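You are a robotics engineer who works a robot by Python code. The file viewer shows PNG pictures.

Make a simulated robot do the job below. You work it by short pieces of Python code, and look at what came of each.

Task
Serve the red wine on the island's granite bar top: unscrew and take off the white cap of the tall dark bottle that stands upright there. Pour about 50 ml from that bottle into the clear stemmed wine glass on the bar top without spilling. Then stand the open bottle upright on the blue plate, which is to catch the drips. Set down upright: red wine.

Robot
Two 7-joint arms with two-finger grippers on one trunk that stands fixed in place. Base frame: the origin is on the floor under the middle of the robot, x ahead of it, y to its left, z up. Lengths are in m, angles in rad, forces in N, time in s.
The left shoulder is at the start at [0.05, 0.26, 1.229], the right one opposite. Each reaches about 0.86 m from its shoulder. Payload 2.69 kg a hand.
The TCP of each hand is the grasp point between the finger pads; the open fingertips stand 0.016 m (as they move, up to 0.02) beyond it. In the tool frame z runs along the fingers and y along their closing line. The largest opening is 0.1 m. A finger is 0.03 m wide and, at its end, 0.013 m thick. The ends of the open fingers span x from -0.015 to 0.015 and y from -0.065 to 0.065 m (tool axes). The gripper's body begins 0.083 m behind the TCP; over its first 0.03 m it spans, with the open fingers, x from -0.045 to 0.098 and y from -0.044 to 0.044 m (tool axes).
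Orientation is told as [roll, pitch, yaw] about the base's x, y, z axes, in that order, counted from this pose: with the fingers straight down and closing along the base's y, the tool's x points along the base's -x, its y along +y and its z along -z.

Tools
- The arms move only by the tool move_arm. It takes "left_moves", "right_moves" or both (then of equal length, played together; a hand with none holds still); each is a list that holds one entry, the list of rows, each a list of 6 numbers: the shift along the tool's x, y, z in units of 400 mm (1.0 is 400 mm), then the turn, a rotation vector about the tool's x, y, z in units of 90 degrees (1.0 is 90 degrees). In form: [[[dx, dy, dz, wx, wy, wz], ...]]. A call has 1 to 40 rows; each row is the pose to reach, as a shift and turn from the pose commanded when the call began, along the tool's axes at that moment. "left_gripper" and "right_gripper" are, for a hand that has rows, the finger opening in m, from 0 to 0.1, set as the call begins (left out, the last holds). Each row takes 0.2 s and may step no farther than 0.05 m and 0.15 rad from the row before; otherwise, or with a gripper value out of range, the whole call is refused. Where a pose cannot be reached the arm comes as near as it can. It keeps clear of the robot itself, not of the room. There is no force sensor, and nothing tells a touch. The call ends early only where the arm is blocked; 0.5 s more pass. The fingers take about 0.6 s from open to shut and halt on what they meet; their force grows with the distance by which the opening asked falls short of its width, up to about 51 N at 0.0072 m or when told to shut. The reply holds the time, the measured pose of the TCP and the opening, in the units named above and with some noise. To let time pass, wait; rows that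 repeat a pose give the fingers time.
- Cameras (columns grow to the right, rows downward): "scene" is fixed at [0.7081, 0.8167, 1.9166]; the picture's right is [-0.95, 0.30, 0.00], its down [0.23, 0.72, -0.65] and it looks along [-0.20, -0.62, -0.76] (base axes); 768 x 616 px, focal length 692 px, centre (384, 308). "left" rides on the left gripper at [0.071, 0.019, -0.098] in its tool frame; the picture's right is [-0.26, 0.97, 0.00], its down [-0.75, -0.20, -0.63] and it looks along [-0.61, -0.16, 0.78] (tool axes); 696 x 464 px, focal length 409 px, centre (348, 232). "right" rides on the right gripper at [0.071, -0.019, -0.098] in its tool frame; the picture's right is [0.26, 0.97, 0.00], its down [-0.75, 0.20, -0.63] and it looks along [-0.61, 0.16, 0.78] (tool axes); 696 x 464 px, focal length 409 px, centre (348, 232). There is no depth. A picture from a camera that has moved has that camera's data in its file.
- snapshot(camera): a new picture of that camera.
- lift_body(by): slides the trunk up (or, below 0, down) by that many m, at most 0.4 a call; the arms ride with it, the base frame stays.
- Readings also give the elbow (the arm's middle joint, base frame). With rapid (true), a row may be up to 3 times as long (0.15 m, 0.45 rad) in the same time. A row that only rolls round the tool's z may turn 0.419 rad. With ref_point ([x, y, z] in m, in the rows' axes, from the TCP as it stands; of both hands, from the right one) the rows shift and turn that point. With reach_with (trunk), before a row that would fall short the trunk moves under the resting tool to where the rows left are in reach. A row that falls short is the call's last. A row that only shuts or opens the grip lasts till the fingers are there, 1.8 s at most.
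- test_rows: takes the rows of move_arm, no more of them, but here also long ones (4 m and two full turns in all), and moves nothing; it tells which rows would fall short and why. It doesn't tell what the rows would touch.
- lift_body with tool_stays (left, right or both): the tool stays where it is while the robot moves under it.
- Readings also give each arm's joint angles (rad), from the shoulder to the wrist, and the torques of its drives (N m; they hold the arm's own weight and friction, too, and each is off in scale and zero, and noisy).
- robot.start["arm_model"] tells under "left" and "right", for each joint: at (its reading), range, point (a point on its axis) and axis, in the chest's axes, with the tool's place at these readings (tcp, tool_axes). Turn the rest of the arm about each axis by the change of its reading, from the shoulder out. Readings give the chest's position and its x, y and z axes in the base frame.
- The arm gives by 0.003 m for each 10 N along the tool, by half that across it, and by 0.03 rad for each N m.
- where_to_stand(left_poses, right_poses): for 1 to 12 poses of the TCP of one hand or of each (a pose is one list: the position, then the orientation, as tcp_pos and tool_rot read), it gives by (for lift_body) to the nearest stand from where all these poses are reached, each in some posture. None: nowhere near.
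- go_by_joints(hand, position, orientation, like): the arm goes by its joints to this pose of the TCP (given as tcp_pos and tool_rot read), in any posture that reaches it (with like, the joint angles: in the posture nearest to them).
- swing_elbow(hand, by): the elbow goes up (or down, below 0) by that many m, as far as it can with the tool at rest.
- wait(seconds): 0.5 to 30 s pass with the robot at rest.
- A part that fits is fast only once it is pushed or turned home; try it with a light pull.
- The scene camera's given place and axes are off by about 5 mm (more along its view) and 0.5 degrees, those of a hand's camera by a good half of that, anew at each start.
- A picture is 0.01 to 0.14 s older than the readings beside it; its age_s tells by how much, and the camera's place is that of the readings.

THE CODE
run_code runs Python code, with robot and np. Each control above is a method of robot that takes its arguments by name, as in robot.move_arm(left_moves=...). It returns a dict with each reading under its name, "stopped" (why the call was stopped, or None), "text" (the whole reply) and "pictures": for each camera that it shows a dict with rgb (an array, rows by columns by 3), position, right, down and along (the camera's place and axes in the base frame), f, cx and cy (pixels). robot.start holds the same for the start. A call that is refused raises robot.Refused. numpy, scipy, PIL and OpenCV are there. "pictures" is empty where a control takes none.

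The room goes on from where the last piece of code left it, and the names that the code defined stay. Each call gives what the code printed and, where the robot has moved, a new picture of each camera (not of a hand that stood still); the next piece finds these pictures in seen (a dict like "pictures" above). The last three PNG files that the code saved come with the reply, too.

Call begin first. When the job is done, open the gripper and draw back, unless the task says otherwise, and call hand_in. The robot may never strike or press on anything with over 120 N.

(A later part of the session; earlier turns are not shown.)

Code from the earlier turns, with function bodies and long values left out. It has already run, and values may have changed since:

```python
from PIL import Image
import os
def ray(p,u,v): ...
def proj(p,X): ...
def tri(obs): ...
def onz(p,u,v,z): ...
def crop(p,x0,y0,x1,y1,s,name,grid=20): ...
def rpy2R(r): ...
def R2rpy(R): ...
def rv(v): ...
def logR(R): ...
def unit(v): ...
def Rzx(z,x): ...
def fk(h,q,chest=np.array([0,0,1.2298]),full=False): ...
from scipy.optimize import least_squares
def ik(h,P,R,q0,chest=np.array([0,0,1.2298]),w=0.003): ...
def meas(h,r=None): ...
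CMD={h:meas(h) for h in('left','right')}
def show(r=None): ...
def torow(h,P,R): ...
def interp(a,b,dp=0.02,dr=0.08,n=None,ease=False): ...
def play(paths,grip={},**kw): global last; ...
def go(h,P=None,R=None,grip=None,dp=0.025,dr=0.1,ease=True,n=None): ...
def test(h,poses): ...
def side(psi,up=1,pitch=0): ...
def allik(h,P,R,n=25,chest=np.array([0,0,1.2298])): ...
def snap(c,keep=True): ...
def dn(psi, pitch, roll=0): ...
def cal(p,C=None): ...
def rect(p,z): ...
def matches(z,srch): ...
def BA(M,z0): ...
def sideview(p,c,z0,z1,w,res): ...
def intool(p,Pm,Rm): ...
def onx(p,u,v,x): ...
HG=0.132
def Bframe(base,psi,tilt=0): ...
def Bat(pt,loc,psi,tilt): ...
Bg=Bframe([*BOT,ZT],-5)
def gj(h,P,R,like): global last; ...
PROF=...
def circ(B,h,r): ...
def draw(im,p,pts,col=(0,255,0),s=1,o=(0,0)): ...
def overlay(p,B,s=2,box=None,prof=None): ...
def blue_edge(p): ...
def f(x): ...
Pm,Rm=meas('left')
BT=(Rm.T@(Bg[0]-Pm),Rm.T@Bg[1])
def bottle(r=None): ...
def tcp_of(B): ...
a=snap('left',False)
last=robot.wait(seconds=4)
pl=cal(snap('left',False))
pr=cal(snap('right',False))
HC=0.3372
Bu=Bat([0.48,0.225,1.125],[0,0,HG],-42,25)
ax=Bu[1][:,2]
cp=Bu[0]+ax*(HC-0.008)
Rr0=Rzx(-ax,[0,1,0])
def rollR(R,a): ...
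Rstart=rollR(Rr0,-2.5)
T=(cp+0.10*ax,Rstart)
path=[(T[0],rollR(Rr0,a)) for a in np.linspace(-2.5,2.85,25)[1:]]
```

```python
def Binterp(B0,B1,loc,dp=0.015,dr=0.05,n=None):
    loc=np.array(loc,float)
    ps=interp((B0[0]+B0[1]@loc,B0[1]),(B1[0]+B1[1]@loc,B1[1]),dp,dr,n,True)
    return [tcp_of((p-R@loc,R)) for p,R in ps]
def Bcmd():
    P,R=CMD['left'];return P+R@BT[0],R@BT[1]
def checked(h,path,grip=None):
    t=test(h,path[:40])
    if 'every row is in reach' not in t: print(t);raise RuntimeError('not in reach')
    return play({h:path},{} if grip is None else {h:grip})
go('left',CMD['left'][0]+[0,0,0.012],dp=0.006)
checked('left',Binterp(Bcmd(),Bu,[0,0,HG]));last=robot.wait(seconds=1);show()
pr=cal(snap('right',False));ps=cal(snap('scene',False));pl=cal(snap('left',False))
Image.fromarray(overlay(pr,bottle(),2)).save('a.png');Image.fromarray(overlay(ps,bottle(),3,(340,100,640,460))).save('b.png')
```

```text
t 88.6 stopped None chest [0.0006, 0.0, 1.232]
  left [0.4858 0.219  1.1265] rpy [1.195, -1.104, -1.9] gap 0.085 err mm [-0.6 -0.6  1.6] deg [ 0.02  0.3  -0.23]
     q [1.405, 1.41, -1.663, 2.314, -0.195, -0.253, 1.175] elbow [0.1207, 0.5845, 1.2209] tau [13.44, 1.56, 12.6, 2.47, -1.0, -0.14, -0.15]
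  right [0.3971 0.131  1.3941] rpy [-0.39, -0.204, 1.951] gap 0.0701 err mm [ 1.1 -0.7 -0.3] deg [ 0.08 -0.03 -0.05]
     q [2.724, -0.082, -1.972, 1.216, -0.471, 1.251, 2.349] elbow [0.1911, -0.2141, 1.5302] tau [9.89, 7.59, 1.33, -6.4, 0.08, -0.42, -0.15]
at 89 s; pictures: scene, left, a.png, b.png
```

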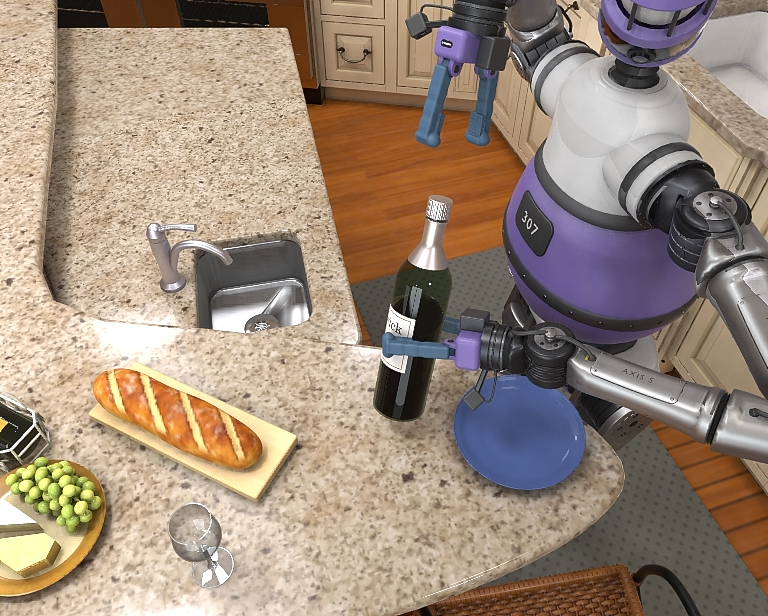

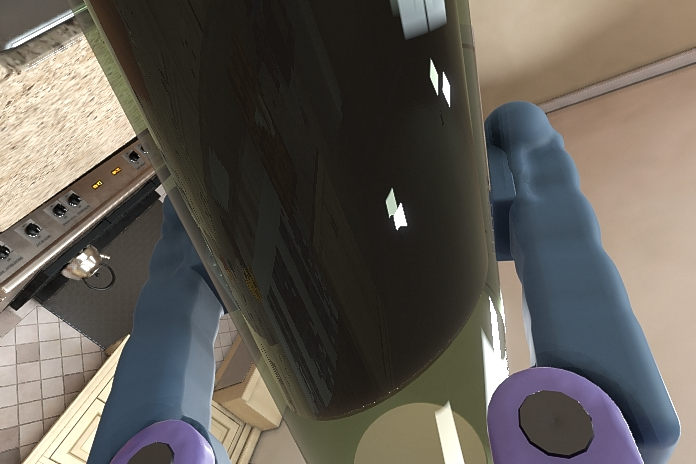

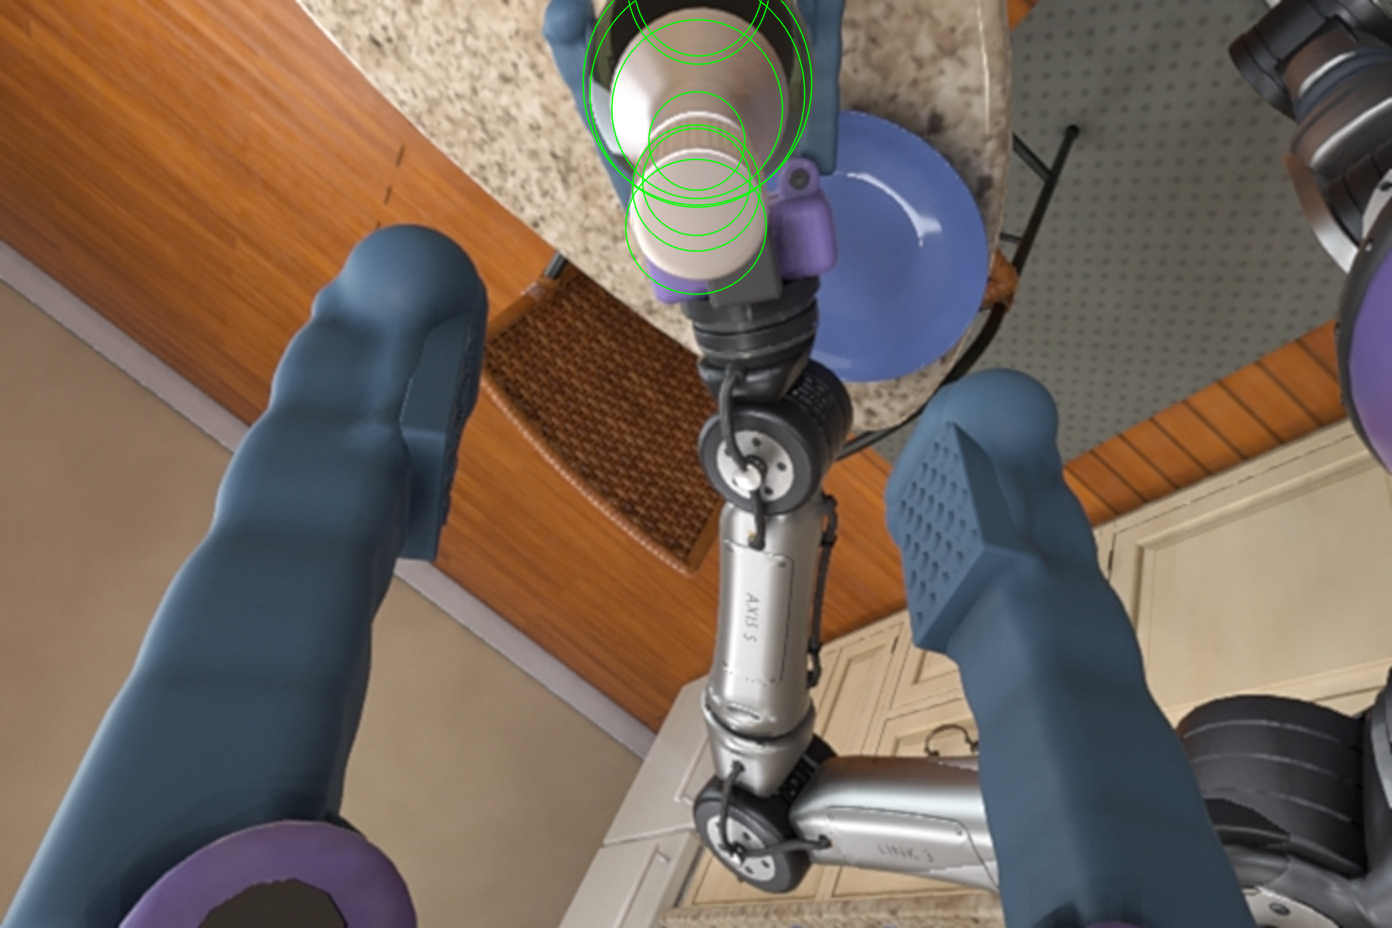

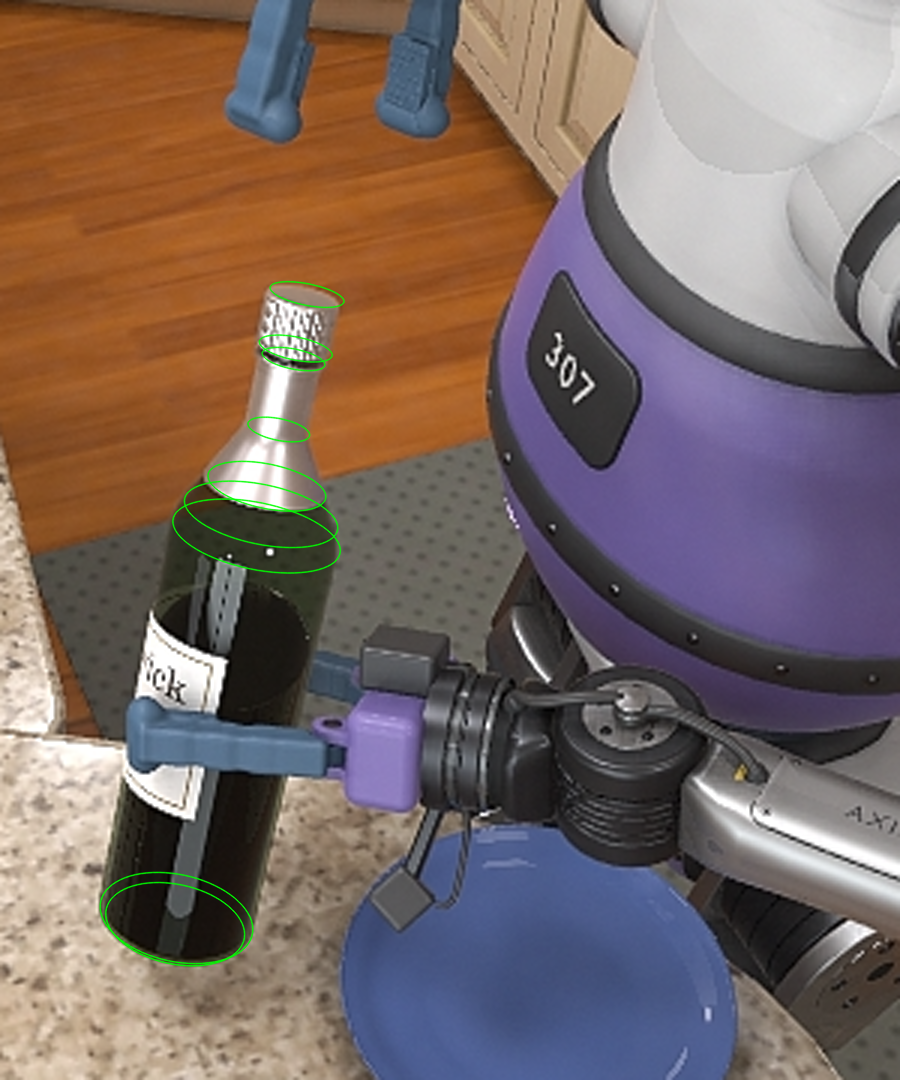

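```python
B=bottle();ax=B[1][:,2]
X,res=tri([(pr,349.7,107.2),(ps,340+304/3,100+298/3)]);print(X,res,'model',B[0]+ax*HC)
Rr=Rzx(-ax,CMD['right'][1][:,0])
off=meas('right')[0]-CMD['right'][0]
go('right',X+0.03*ax-off,Rr,dp=0.015);last=robot.wait(seconds=0.6);show()
pr=cal(snap('right',False));ps=cal(snap('scene',False))
B=bottle();Bc=(X-ax*HC,B[1])
Image.fromarray(overlay(pr,Bc,5,(270,80,430,260),PROF[-2:])).save('a.png');Image.fromarray(overlay(ps,Bc,6,(380,120,520,260),PROF[-2:])).save('b.png')
```

```text
[0.4233 0.1586 1.3098] [array([0.6, 1. ]), array([-0.4,  0.1])] model [0.4221 0.1602 1.3129]
t 91.0 stopped None chest [0.0006, 0.0, 1.232]
  left [0.4858 0.219  1.1265] rpy [1.194, -1.104, -1.899] gap 0.085 err mm [-0.6 -0.6  1.6] deg [ 0.02  0.33 -0.23]
     q [1.405, 1.41, -1.663, 2.314, -0.195, -0.253, 1.175] elbow [0.1207, 0.5845, 1.2209] tau [13.53, 1.47, 12.6, 2.48, -1.01, -0.12, -0.15]
  right [0.4137 0.1489 1.3362] rpy [-0.389, -0.202, 1.952] gap 0.0701 err mm [-0.1 -1.  -1.1] deg [ 0.02 -0.22 -0.02]
     q [2.663, -0.126, -2.009, 1.29, -0.51, 1.114, 2.379] elbow [0.2081, -0.2014, 1.5187] tau [10.87, 8.73, 1.53, -6.63, 0.07, -0.4, -0.16]
at 91 s; pictures: scene, right, a.png, b.png
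```

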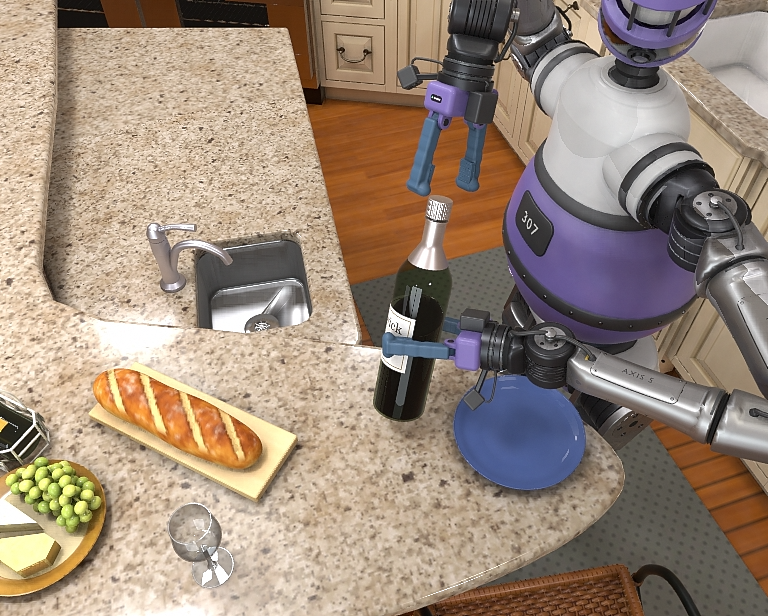

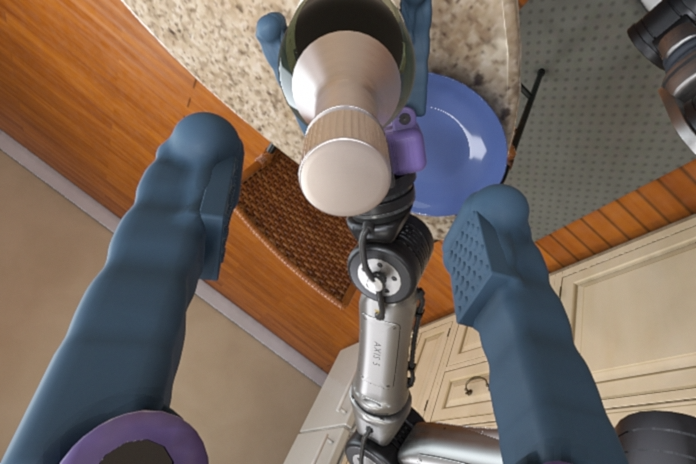

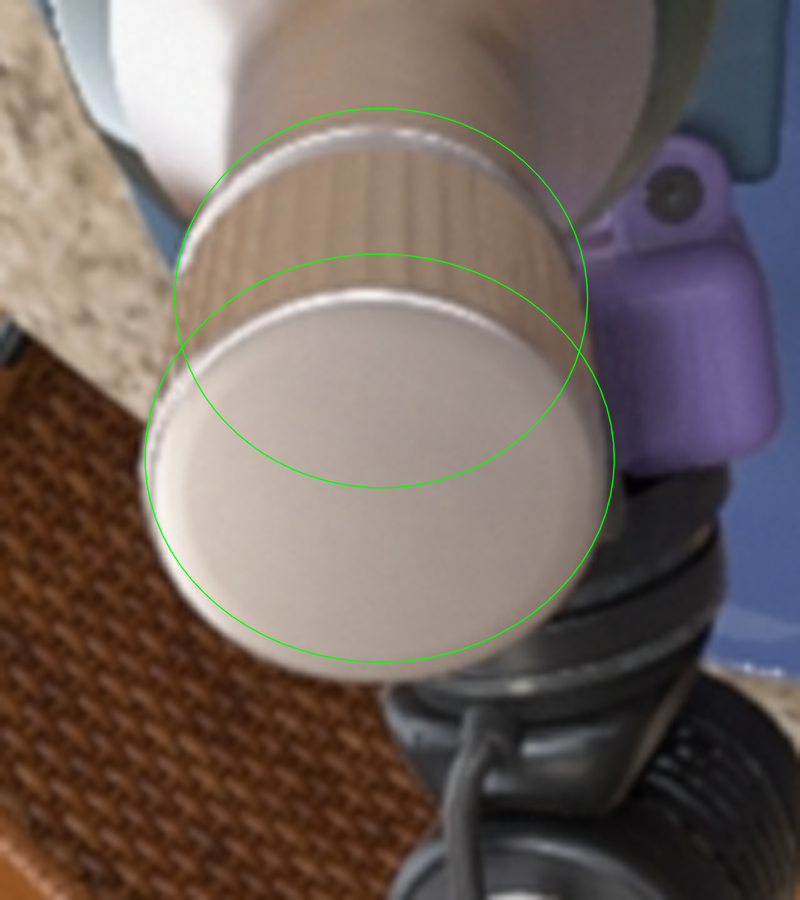

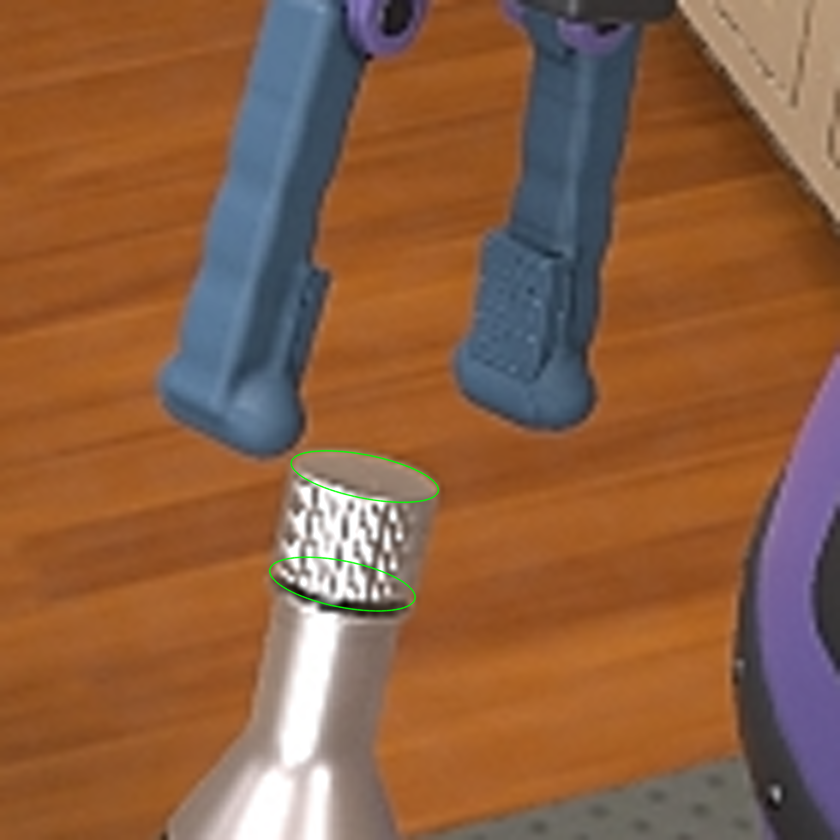

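```python
Pc,Rc=CMD['right'];caps=[]
for a in(0,-np.pi/2,-np.pi,-np.pi/2,0):
    if a or caps: go('right',Pc,rollR(Rc,a),dr=0.14,ease=False);last=robot.wait(seconds=0.6)
    caps.append((a,cal(snap('right',False)),meas('right')))
show()
ims=[]
for a,p,m in caps[:3]+caps[4:]:
    crop(p,285,95,405,235,4,'t.png',10);ims.append(np.array(Image.open('t.png')));print(a,m[0])
os.remove('t.png')
Image.fromarray(np.vstack([np.hstack(ims[:2]),np.hstack(ims[2:])])).save('a.png')
```

```text
t 105.7 stopped None chest [-0.0001, -0.0002, 1.228]
  left [0.4858 0.2191 1.1265] rpy [1.197, -1.105, -1.9] gap 0.085 err mm [-0.6 -0.5  1.6] deg [-0.06  0.27 -0.13]
     q [1.466, 1.41, -1.719, 2.318, -0.192, -0.253, 1.183] elbow [0.1234, 0.5869, 1.2194] tau [13.44, 0.94, 12.73, 2.22, -1.04, -0.16, -0.16]
  right [0.4139 0.151  1.3348] rpy [-0.381, -0.207, 1.949] gap 0.0701 err mm [ 0.1  1.1 -2.5] deg [ 0.12  0.3  -0.1 ]
     q [2.641, -0.124, -1.984, 1.272, -0.538, 1.131, 2.395] elbow [0.2151, -0.2007, 1.5072] tau [10.9, 8.38, 1.71, -6.51, 0.04, -0.34, -0.16]
0 [0.4137 0.1489 1.3362]
-1.5707963267948966 [0.4137 0.1492 1.3352]
-3.141592653589793 [0.4143 0.1511 1.3366]
0 [0.4139 0.151  1.3348]
at 106 s; pictures: scene, a.png
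```

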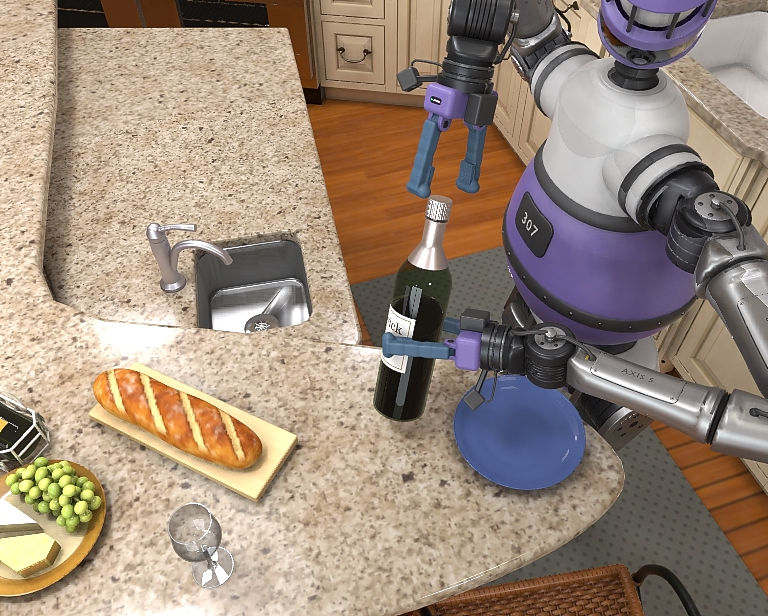

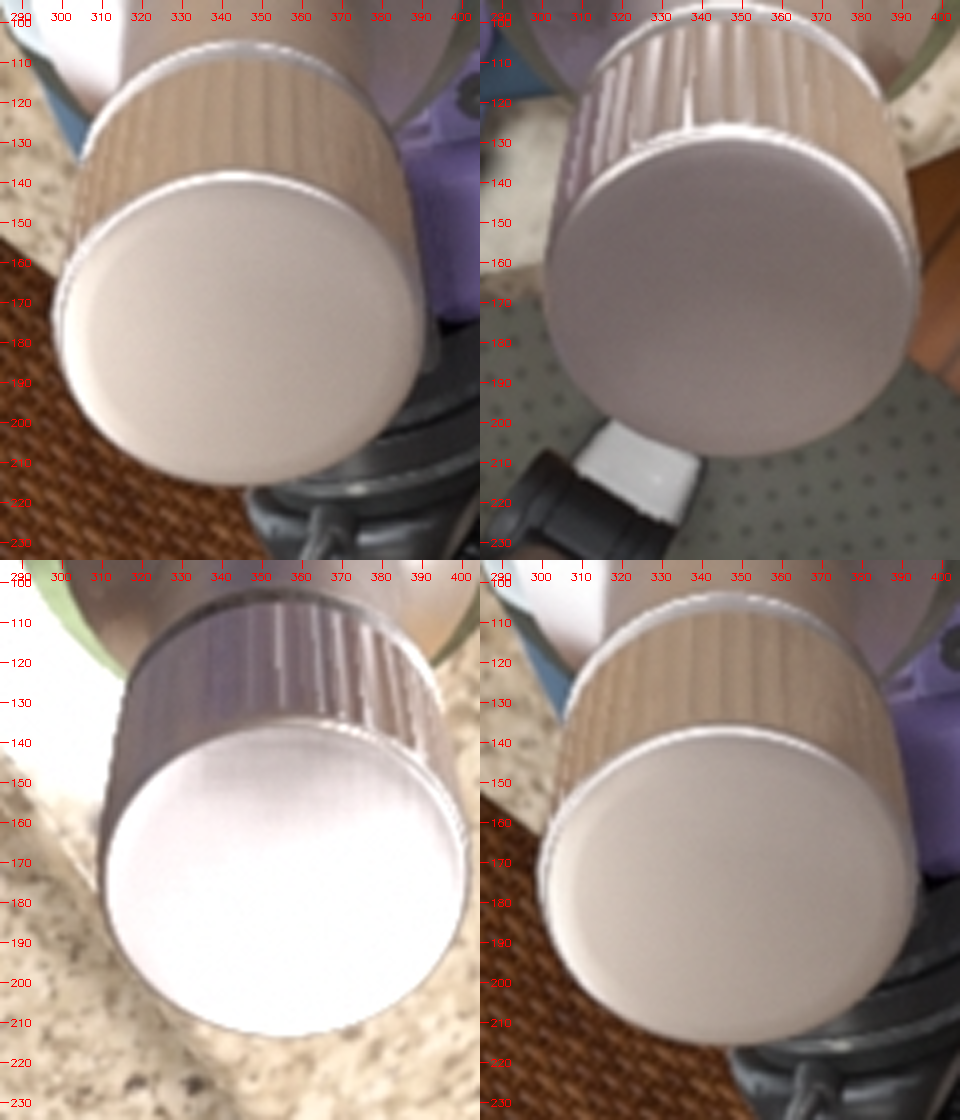

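```python
uv=[(344.5,177),(348,167.5),(355.7,174.3),(347,176.5)];cs=caps[:3]+caps[4:]
RT=intool(caps[0][1],*caps[0][2]);print(RT['position'],RT['along'])
def f(x): return np.concatenate([proj(RT,rollR(np.eye(3),a).T@x)-(np.array(u)+.5) for (a,p,m),u in zip(cs,uv)])
s=least_squares(f,[0,0,0.03]);print('in tool (roll 0)',s.x,s.fun)
print('world tri',tri([(p,u[0]+.5,u[1]+.5) for (a,p,m),u in zip(cs,uv)]))
print('width of cap top',np.linalg.norm(s.x-RT['position'])*93/409.2)
XC=Pc+Rc@s.x;print(XC)
```

```text
[ 0.0725 -0.0204 -0.0952] [-0.6065  0.1635  0.7781]
in tool (roll 0) [-0.0011 -0.0017  0.0301] [-0.324  -0.9256 -0.204   2.5116 -0.928  -1.127  -2.824  -0.4256]
world tri (array([0.4234, 0.1595, 1.3104]), [array([-0.8, -0.5]), array([1.9, 1.8]), array([ 4.1, -2. ]), array([3.5, 0.7])])
width of cap top 0.03328982579472808
[0.4233 0.1607 1.3108]
at 106 s; pictures: none, as the robot has not moved
```

```python
XC=np.array([0.4233,0.1603,1.3107]);axr=-Rc[:,2]
go('right',XC-0.003*axr,Rc,grip=0.055,dp=0.01);last=robot.wait(seconds=0.5);show()
ps0=cal(snap('scene',False));pr0=snap('right',False)
go('right',grip=0.039,n=4);go('right',grip=0.0,n=5);show()
ps=cal(snap('scene',False));pr1=snap('right',False);PLcap=snap('left',False)
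Image.fromarray(np.hstack([overlay(p,Bc,6,(390,150,490,260),[]) for p in(ps0,ps)])).save('a.png')
Image.fromarray(np.hstack([overlay(p,Bc,3,(230,90,480,300),[]) for p in(pr0,pr1)])).save('b.png')
```

```text
t 108.1 stopped None chest [-0.0001, -0.0002, 1.228]
  left [0.4858 0.2191 1.1265] rpy [1.197, -1.105, -1.9] gap 0.085 err mm [-0.6 -0.5  1.6] deg [-0.06  0.27 -0.13]
     q [1.466, 1.41, -1.719, 2.318, -0.192, -0.253, 1.183] elbow [0.1212, 0.5835, 1.2201] tau [13.55, 0.91, 12.64, 2.22, -1.01, -0.16, -0.18]
  right [0.4245 0.1615 1.3075] rpy [-0.381, -0.207, 1.949] gap 0.0547 err mm [ 0.4  0.3 -0.5] deg [ 0.12  0.3  -0.1 ]
     q [2.601, -0.155, -2.007, 1.283, -0.557, 1.073, 2.403] elbow [0.2248, -0.1923, 1.5008] tau [11.25, 8.62, 1.61, -6.24, 0.03, -0.49, -0.13]
t 110.8 stopped None chest [-0.0001, -0.0002, 1.228]
  left [0.4857 0.2191 1.1267] rpy [1.197, -1.107, -1.904] gap 0.085 err mm [-0.7 -0.5  1.8] deg [-0.16  0.31 -0.36]
     q [1.466, 1.41, -1.717, 2.318, -0.194, -0.253, 1.183] elbow [0.1206, 0.5835, 1.2189] tau [13.64, 0.87, 12.58, 2.03, -0.91, -0.23, -0.15]
  right [0.424  0.1615 1.3076] rpy [-0.384, -0.203, 1.949] gap 0.0321 err mm [-0.1  0.3 -0.4] deg [-0.03  0.06 -0.14]
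     q [2.602, -0.157, -2.007, 1.283, -0.559, 1.073, 2.403] elbow [0.2231, -0.189, 1.5018] tau [10.86, 8.56, 1.96, -6.65, 0.13, -0.38, -0.11]
at 111 s; pictures: scene, right, a.png, b.png
```

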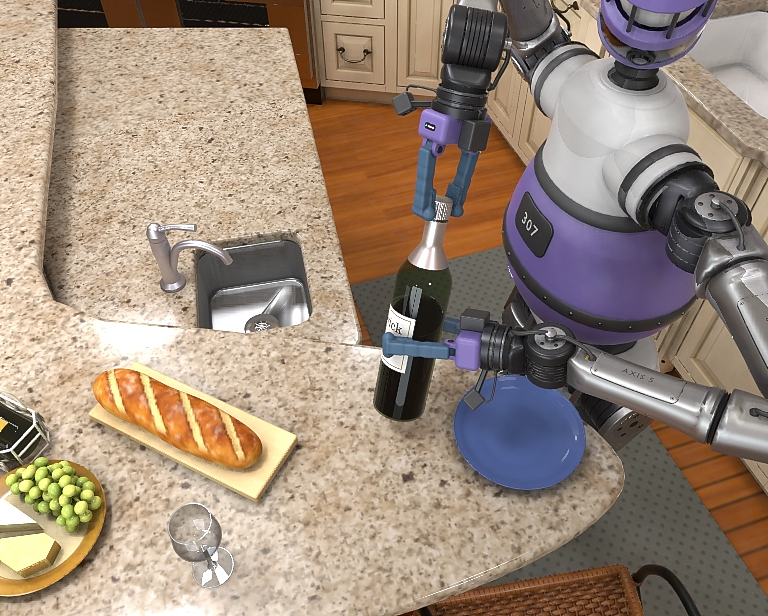

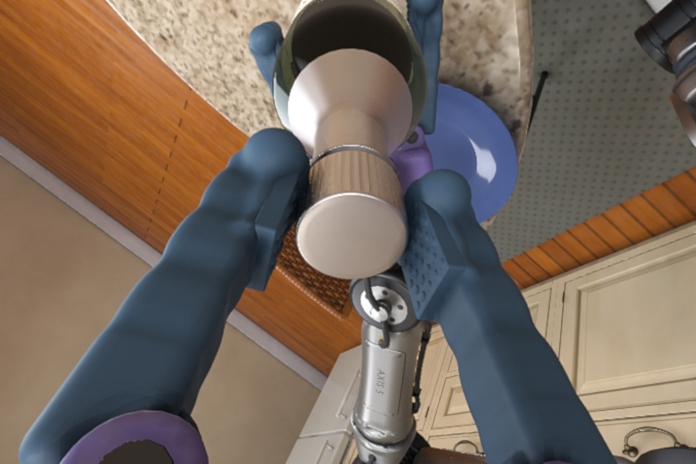

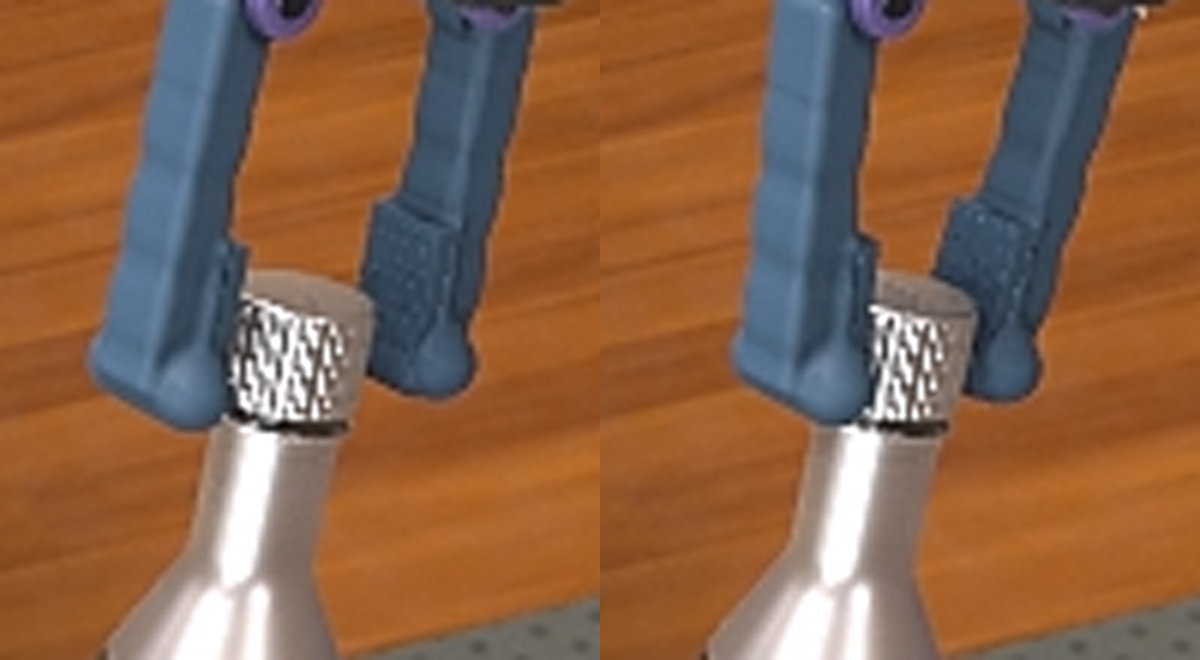

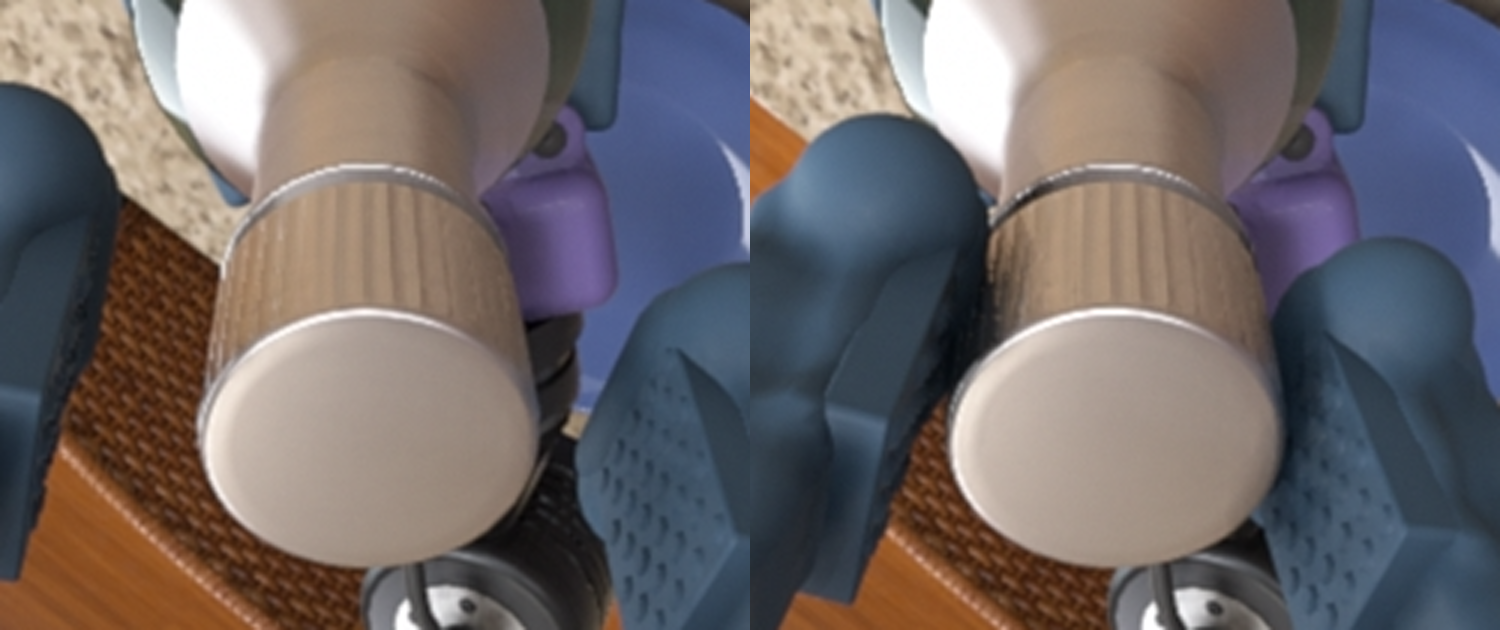

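```python
Pc,Rc=CMD['right'];TURN=0.0;RISE=0.0
def turn(da,rise=0.0,dr=0.1):
    global TURN,RISE
    TURN+=da;RISE+=rise
    go('right',Pc+axr*RISE,rollR(Rc,-TURN),dr=dr,dp=0.004,ease=False)
    e=(meas('right')[0]-CMD['right'][0])@axr
    print('turn %.0f rise %.1f'%(np.degrees(TURN),RISE*1e3),'ax err %.1f'%(e*1e3),'gap',last['right_finger_gap'],last['left_finger_gap'],'q7',last['right_joint angles'][6],'tauR',last['right_joint torques'],'tauL',last['left_joint torques'])
for d in(0.08,0.1,0.2,0.5): turn(d,d/(2*np.pi)*0.003,0.06)
ps2=cal(snap('scene',False));pr2=snap('right',False)
Image.fromarray(np.hstack([overlay(p,Bc,4,(360,150,500,430),[]) for p in(ps,ps2)])).save('a.png')
Image.fromarray(np.hstack([overlay(p,Bc,3,(230,90,480,300),[]) for p in(pr1,pr2)])).save('b.png')
```

```text
turn 5 rise 0.0 ax err -0.0 gap 0.0321 0.085 q7 2.351 tauR [10.63, 7.16, 2.31, -5.46, -0.05, -0.13, -0.62] tauL [14.42, 1.2, 12.82, 2.9, -0.99, 0.18, -0.16]
turn 10 rise 0.1 ax err -0.0 gap 0.0321 0.085 q7 2.241 tauR [10.15, 7.34, 2.17, -5.5, -0.14, -0.31, -0.57] tauL [13.84, 0.92, 13.87, 2.9, -1.22, 0.29, -0.13]
turn 22 rise 0.2 ax err 0.3 gap 0.0321 0.085 q7 2.061 tauR [11.42, 8.45, 2.5, -6.2, -0.11, -0.25, -0.36] tauL [13.35, 1.63, 12.16, 1.82, -0.86, -0.18, -0.24]
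turn 50 rise 0.4 ax err -0.2 gap 0.0321 0.085 q7 1.625 tauR [11.56, 6.65, 3.09, -5.43, 0.2, -0.08, -0.2] tauL [13.57, 0.87, 13.08, 1.95, -0.87, -0.33, -0.1]
at 115 s; pictures: scene, right, a.png, b.png
```

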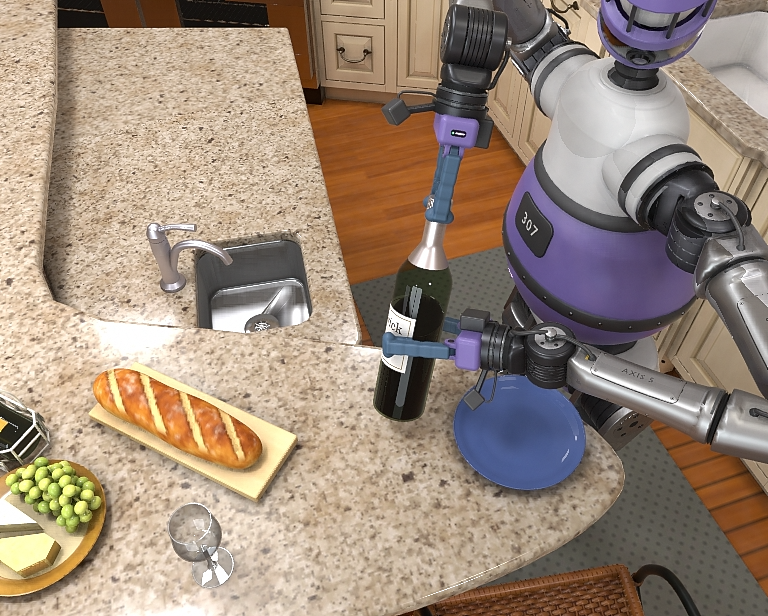

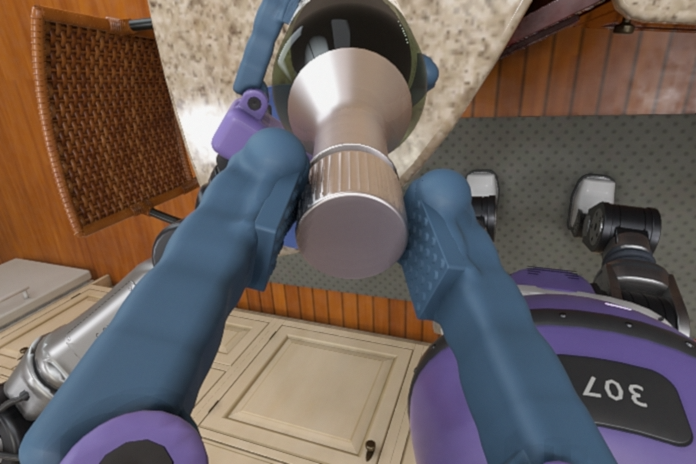

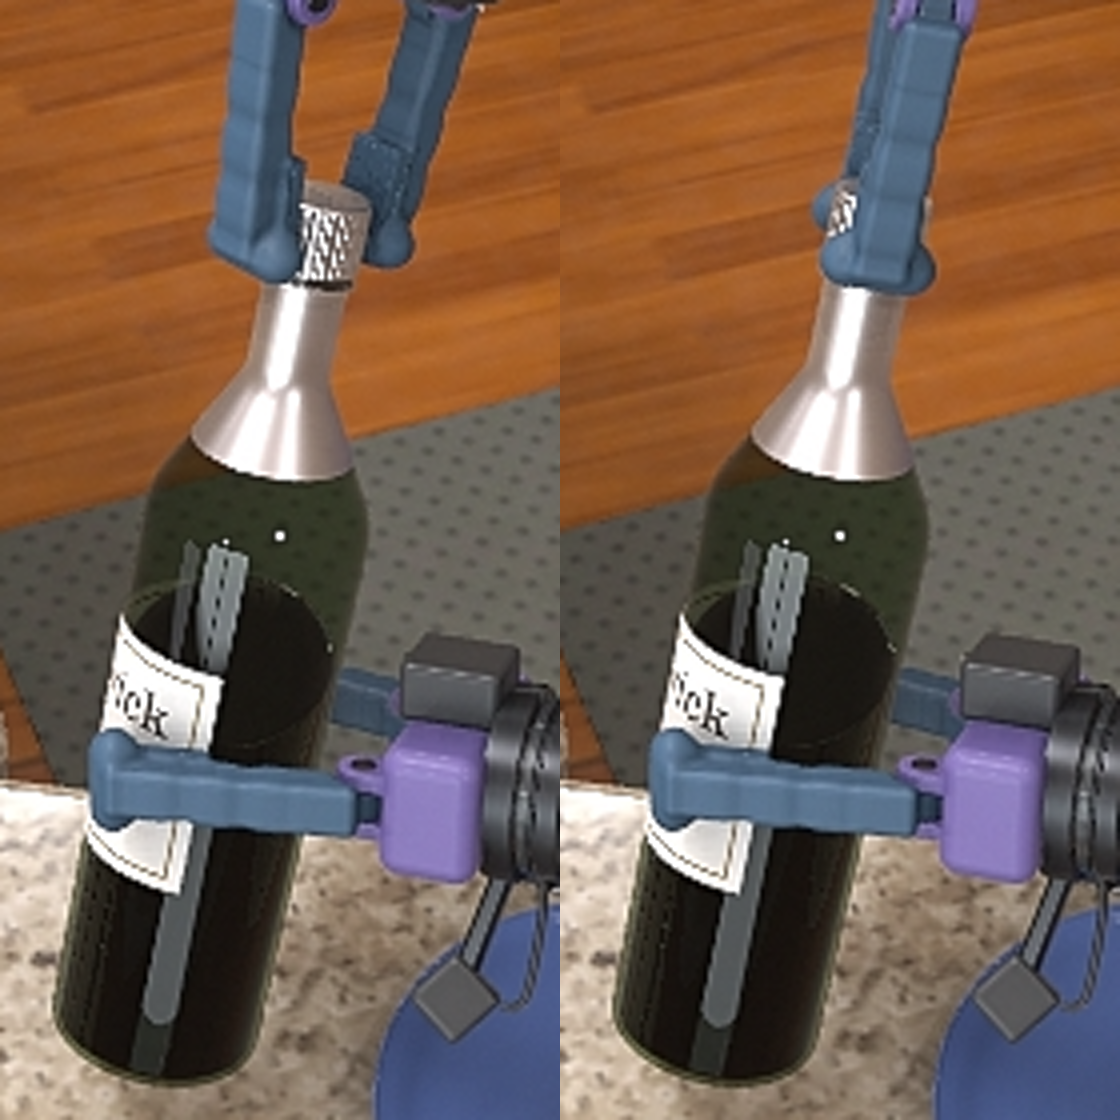

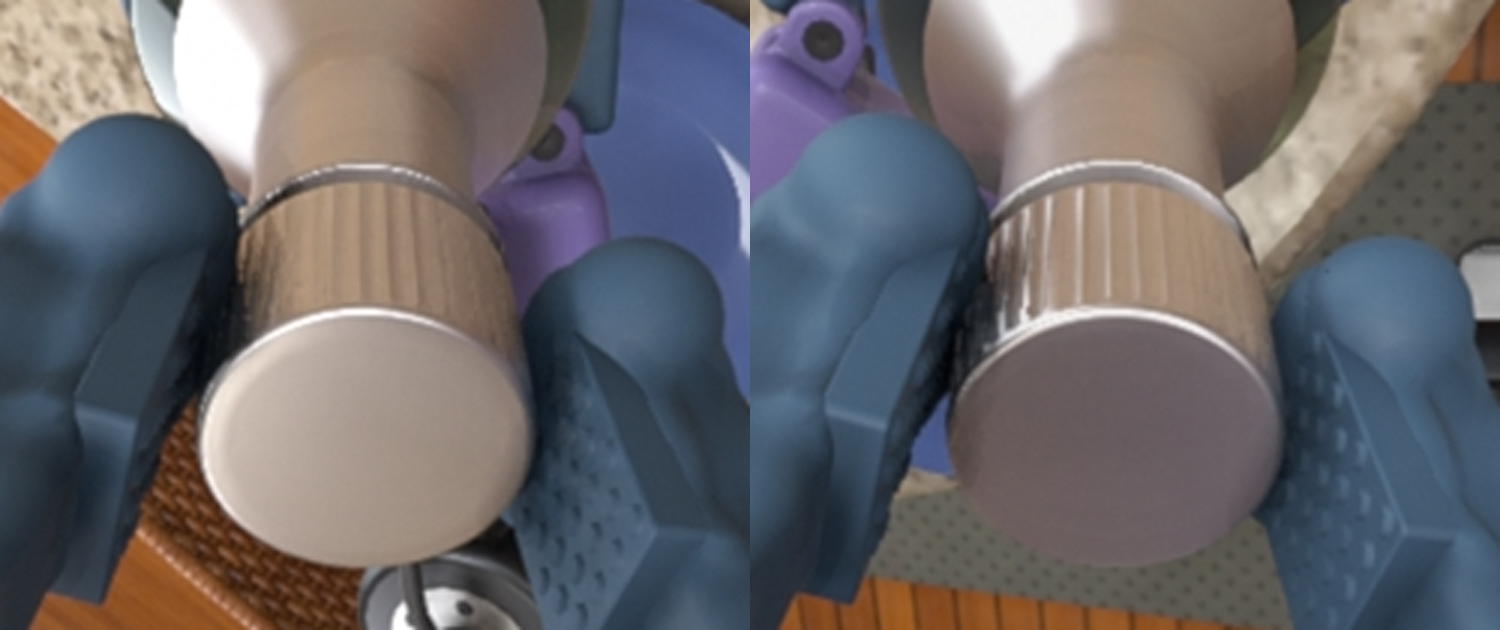

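```python
ims=[]
for i in range(5):
    d=0.82;turn(d,d/(2*np.pi)*0.0035,0.12)
    ims.append(overlay(snap('scene',False),Bc,5,(405,170,475,260),[]))
Image.fromarray(np.hstack(ims)).save('a.png')
pr3=snap('right',False);Image.fromarray(np.hstack([overlay(p,Bc,3,(230,90,480,300),[]) for p in(pr2,pr3)])).save('b.png')
```

```text
turn 97 rise 0.9 ax err -1.8 gap 0.0321 0.085 q7 0.876 tauR [11.89, 6.94, 3.41, -4.77, -0.08, -0.07, -0.2] tauL [13.51, 0.99, 13.37, 1.77, -1.14, -0.14, 0.03]
turn 144 rise 1.3 ax err -2.4 gap 0.0321 0.085 q7 0.101 tauR [12.89, 6.34, 3.97, -4.25, 0.02, -0.39, -0.1] tauL [13.89, 1.03, 13.51, 2.55, -1.12, 0.06, 0.01]
turn 191 rise 1.8 ax err -0.3 gap 0.0321 0.085 q7 -0.681 tauR [13.88, 6.19, 4.64, -4.05, -0.08, -0.16, -0.1] tauL [13.04, 1.59, 12.18, 1.39, -0.83, -0.33, -0.23]
turn 238 rise 2.2 ax err -0.7 gap 0.0321 0.085 q7 -1.478 tauR [13.62, 5.54, 5.01, -3.72, -0.26, -0.05, -0.17] tauL [13.56, 0.82, 12.42, 1.72, -1.12, -0.07, -0.21]
turn 285 rise 2.7 ax err -2.0 gap 0.0321 0.085 q7 -2.276 tauR [13.59, 5.42, 4.89, -3.83, -0.21, -0.2, -0.16] tauL [13.58, 0.85, 12.22, 2.82, -1.1, -0.19, -0.29]
at 124 s; pictures: scene, right, a.png, b.png
```

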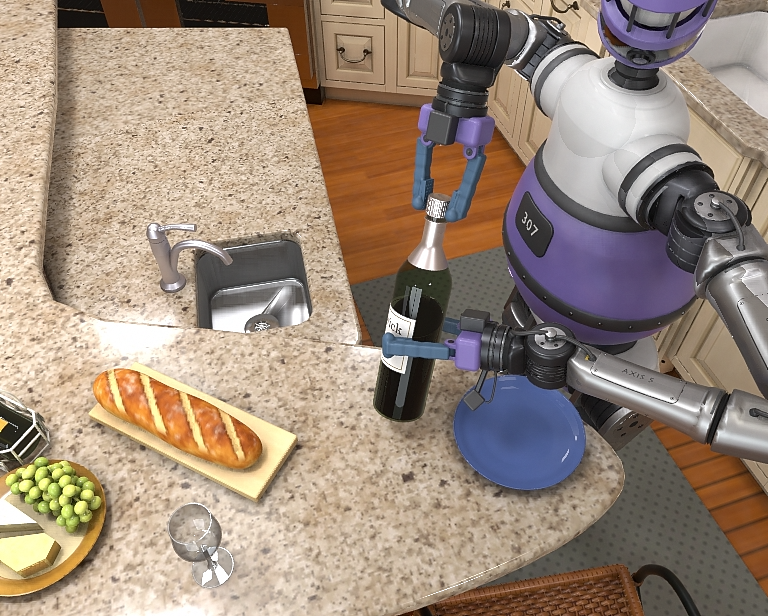

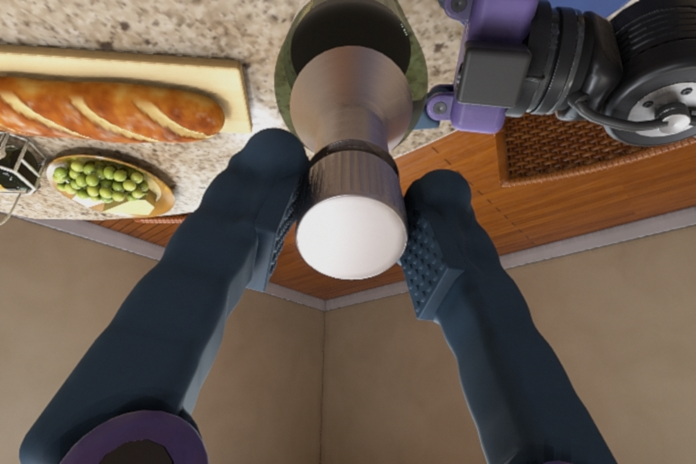

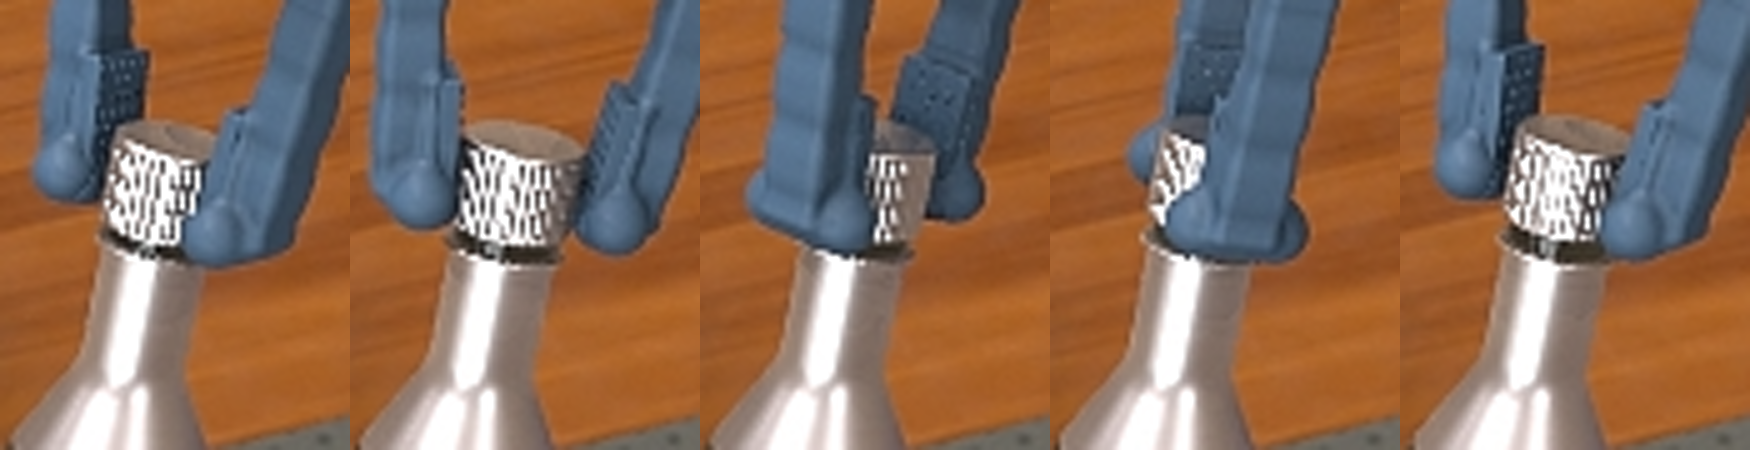

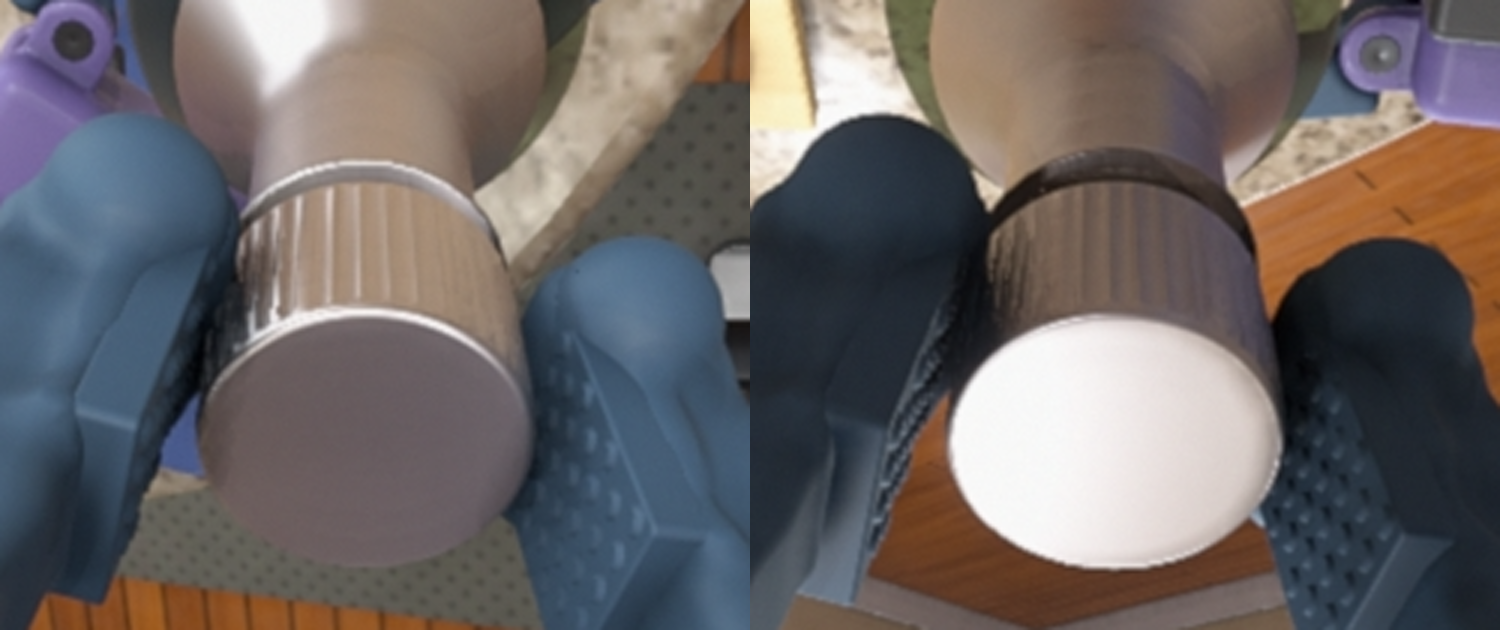

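```python
turn(0.55,0.0003,0.12)
ims=[overlay(snap('scene',False),Bc,6,(405,170,475,260),[])]
for i in range(2):
    turn(0,0.0017);last=robot.wait(seconds=0.5);print(last['right_joint torques'],last['left_joint torques'],last['left_tcp_pos'],last['right_tcp_pos'])
    ims.append(overlay(snap('scene',False),Bc,6,(405,170,475,260),[]))
Image.fromarray(np.hstack(ims)).save('a.png')
```

```text
turn 317 rise 3.0 ax err -1.0 gap 0.0321 0.085 q7 -2.824 tauR [13.52, 5.45, 5.56, -2.88, -0.37, -0.58, -0.15] tauL [13.78, 1.19, 12.17, 2.73, -1.11, -0.12, -0.33]
turn 317 rise 4.7 ax err -1.9 gap 0.0321 0.085 q7 -2.824 tauR [14.2, 5.3, 5.24, -3.38, -0.16, -0.36, -0.16] tauL [13.38, 1.34, 12.31, 2.77, -1.03, -0.16, -0.3]
[13.94, 4.95, 5.21, -3.32, -0.19, -0.41, -0.13] [13.55, 1.15, 12.57, 2.59, -1.17, -0.13, -0.25] [0.4867, 0.2182, 1.1254] [0.424, 0.1596, 1.3105]
turn 317 rise 6.4 ax err -1.7 gap 0.0321 0.085 q7 -2.822 tauR [13.97, 5.05, 5.34, -3.01, -0.05, -0.29, -0.16] tauL [13.2, 1.07, 12.83, 2.59, -1.17, -0.2, -0.19]
[13.79, 4.49, 5.15, -3.01, -0.15, -0.36, -0.12] [13.32, 0.8, 12.74, 2.39, -1.19, -0.16, -0.18] [0.4867, 0.2181, 1.1254] [0.4243, 0.1585, 1.3122]
at 128 s; pictures: scene, right, a.png
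```

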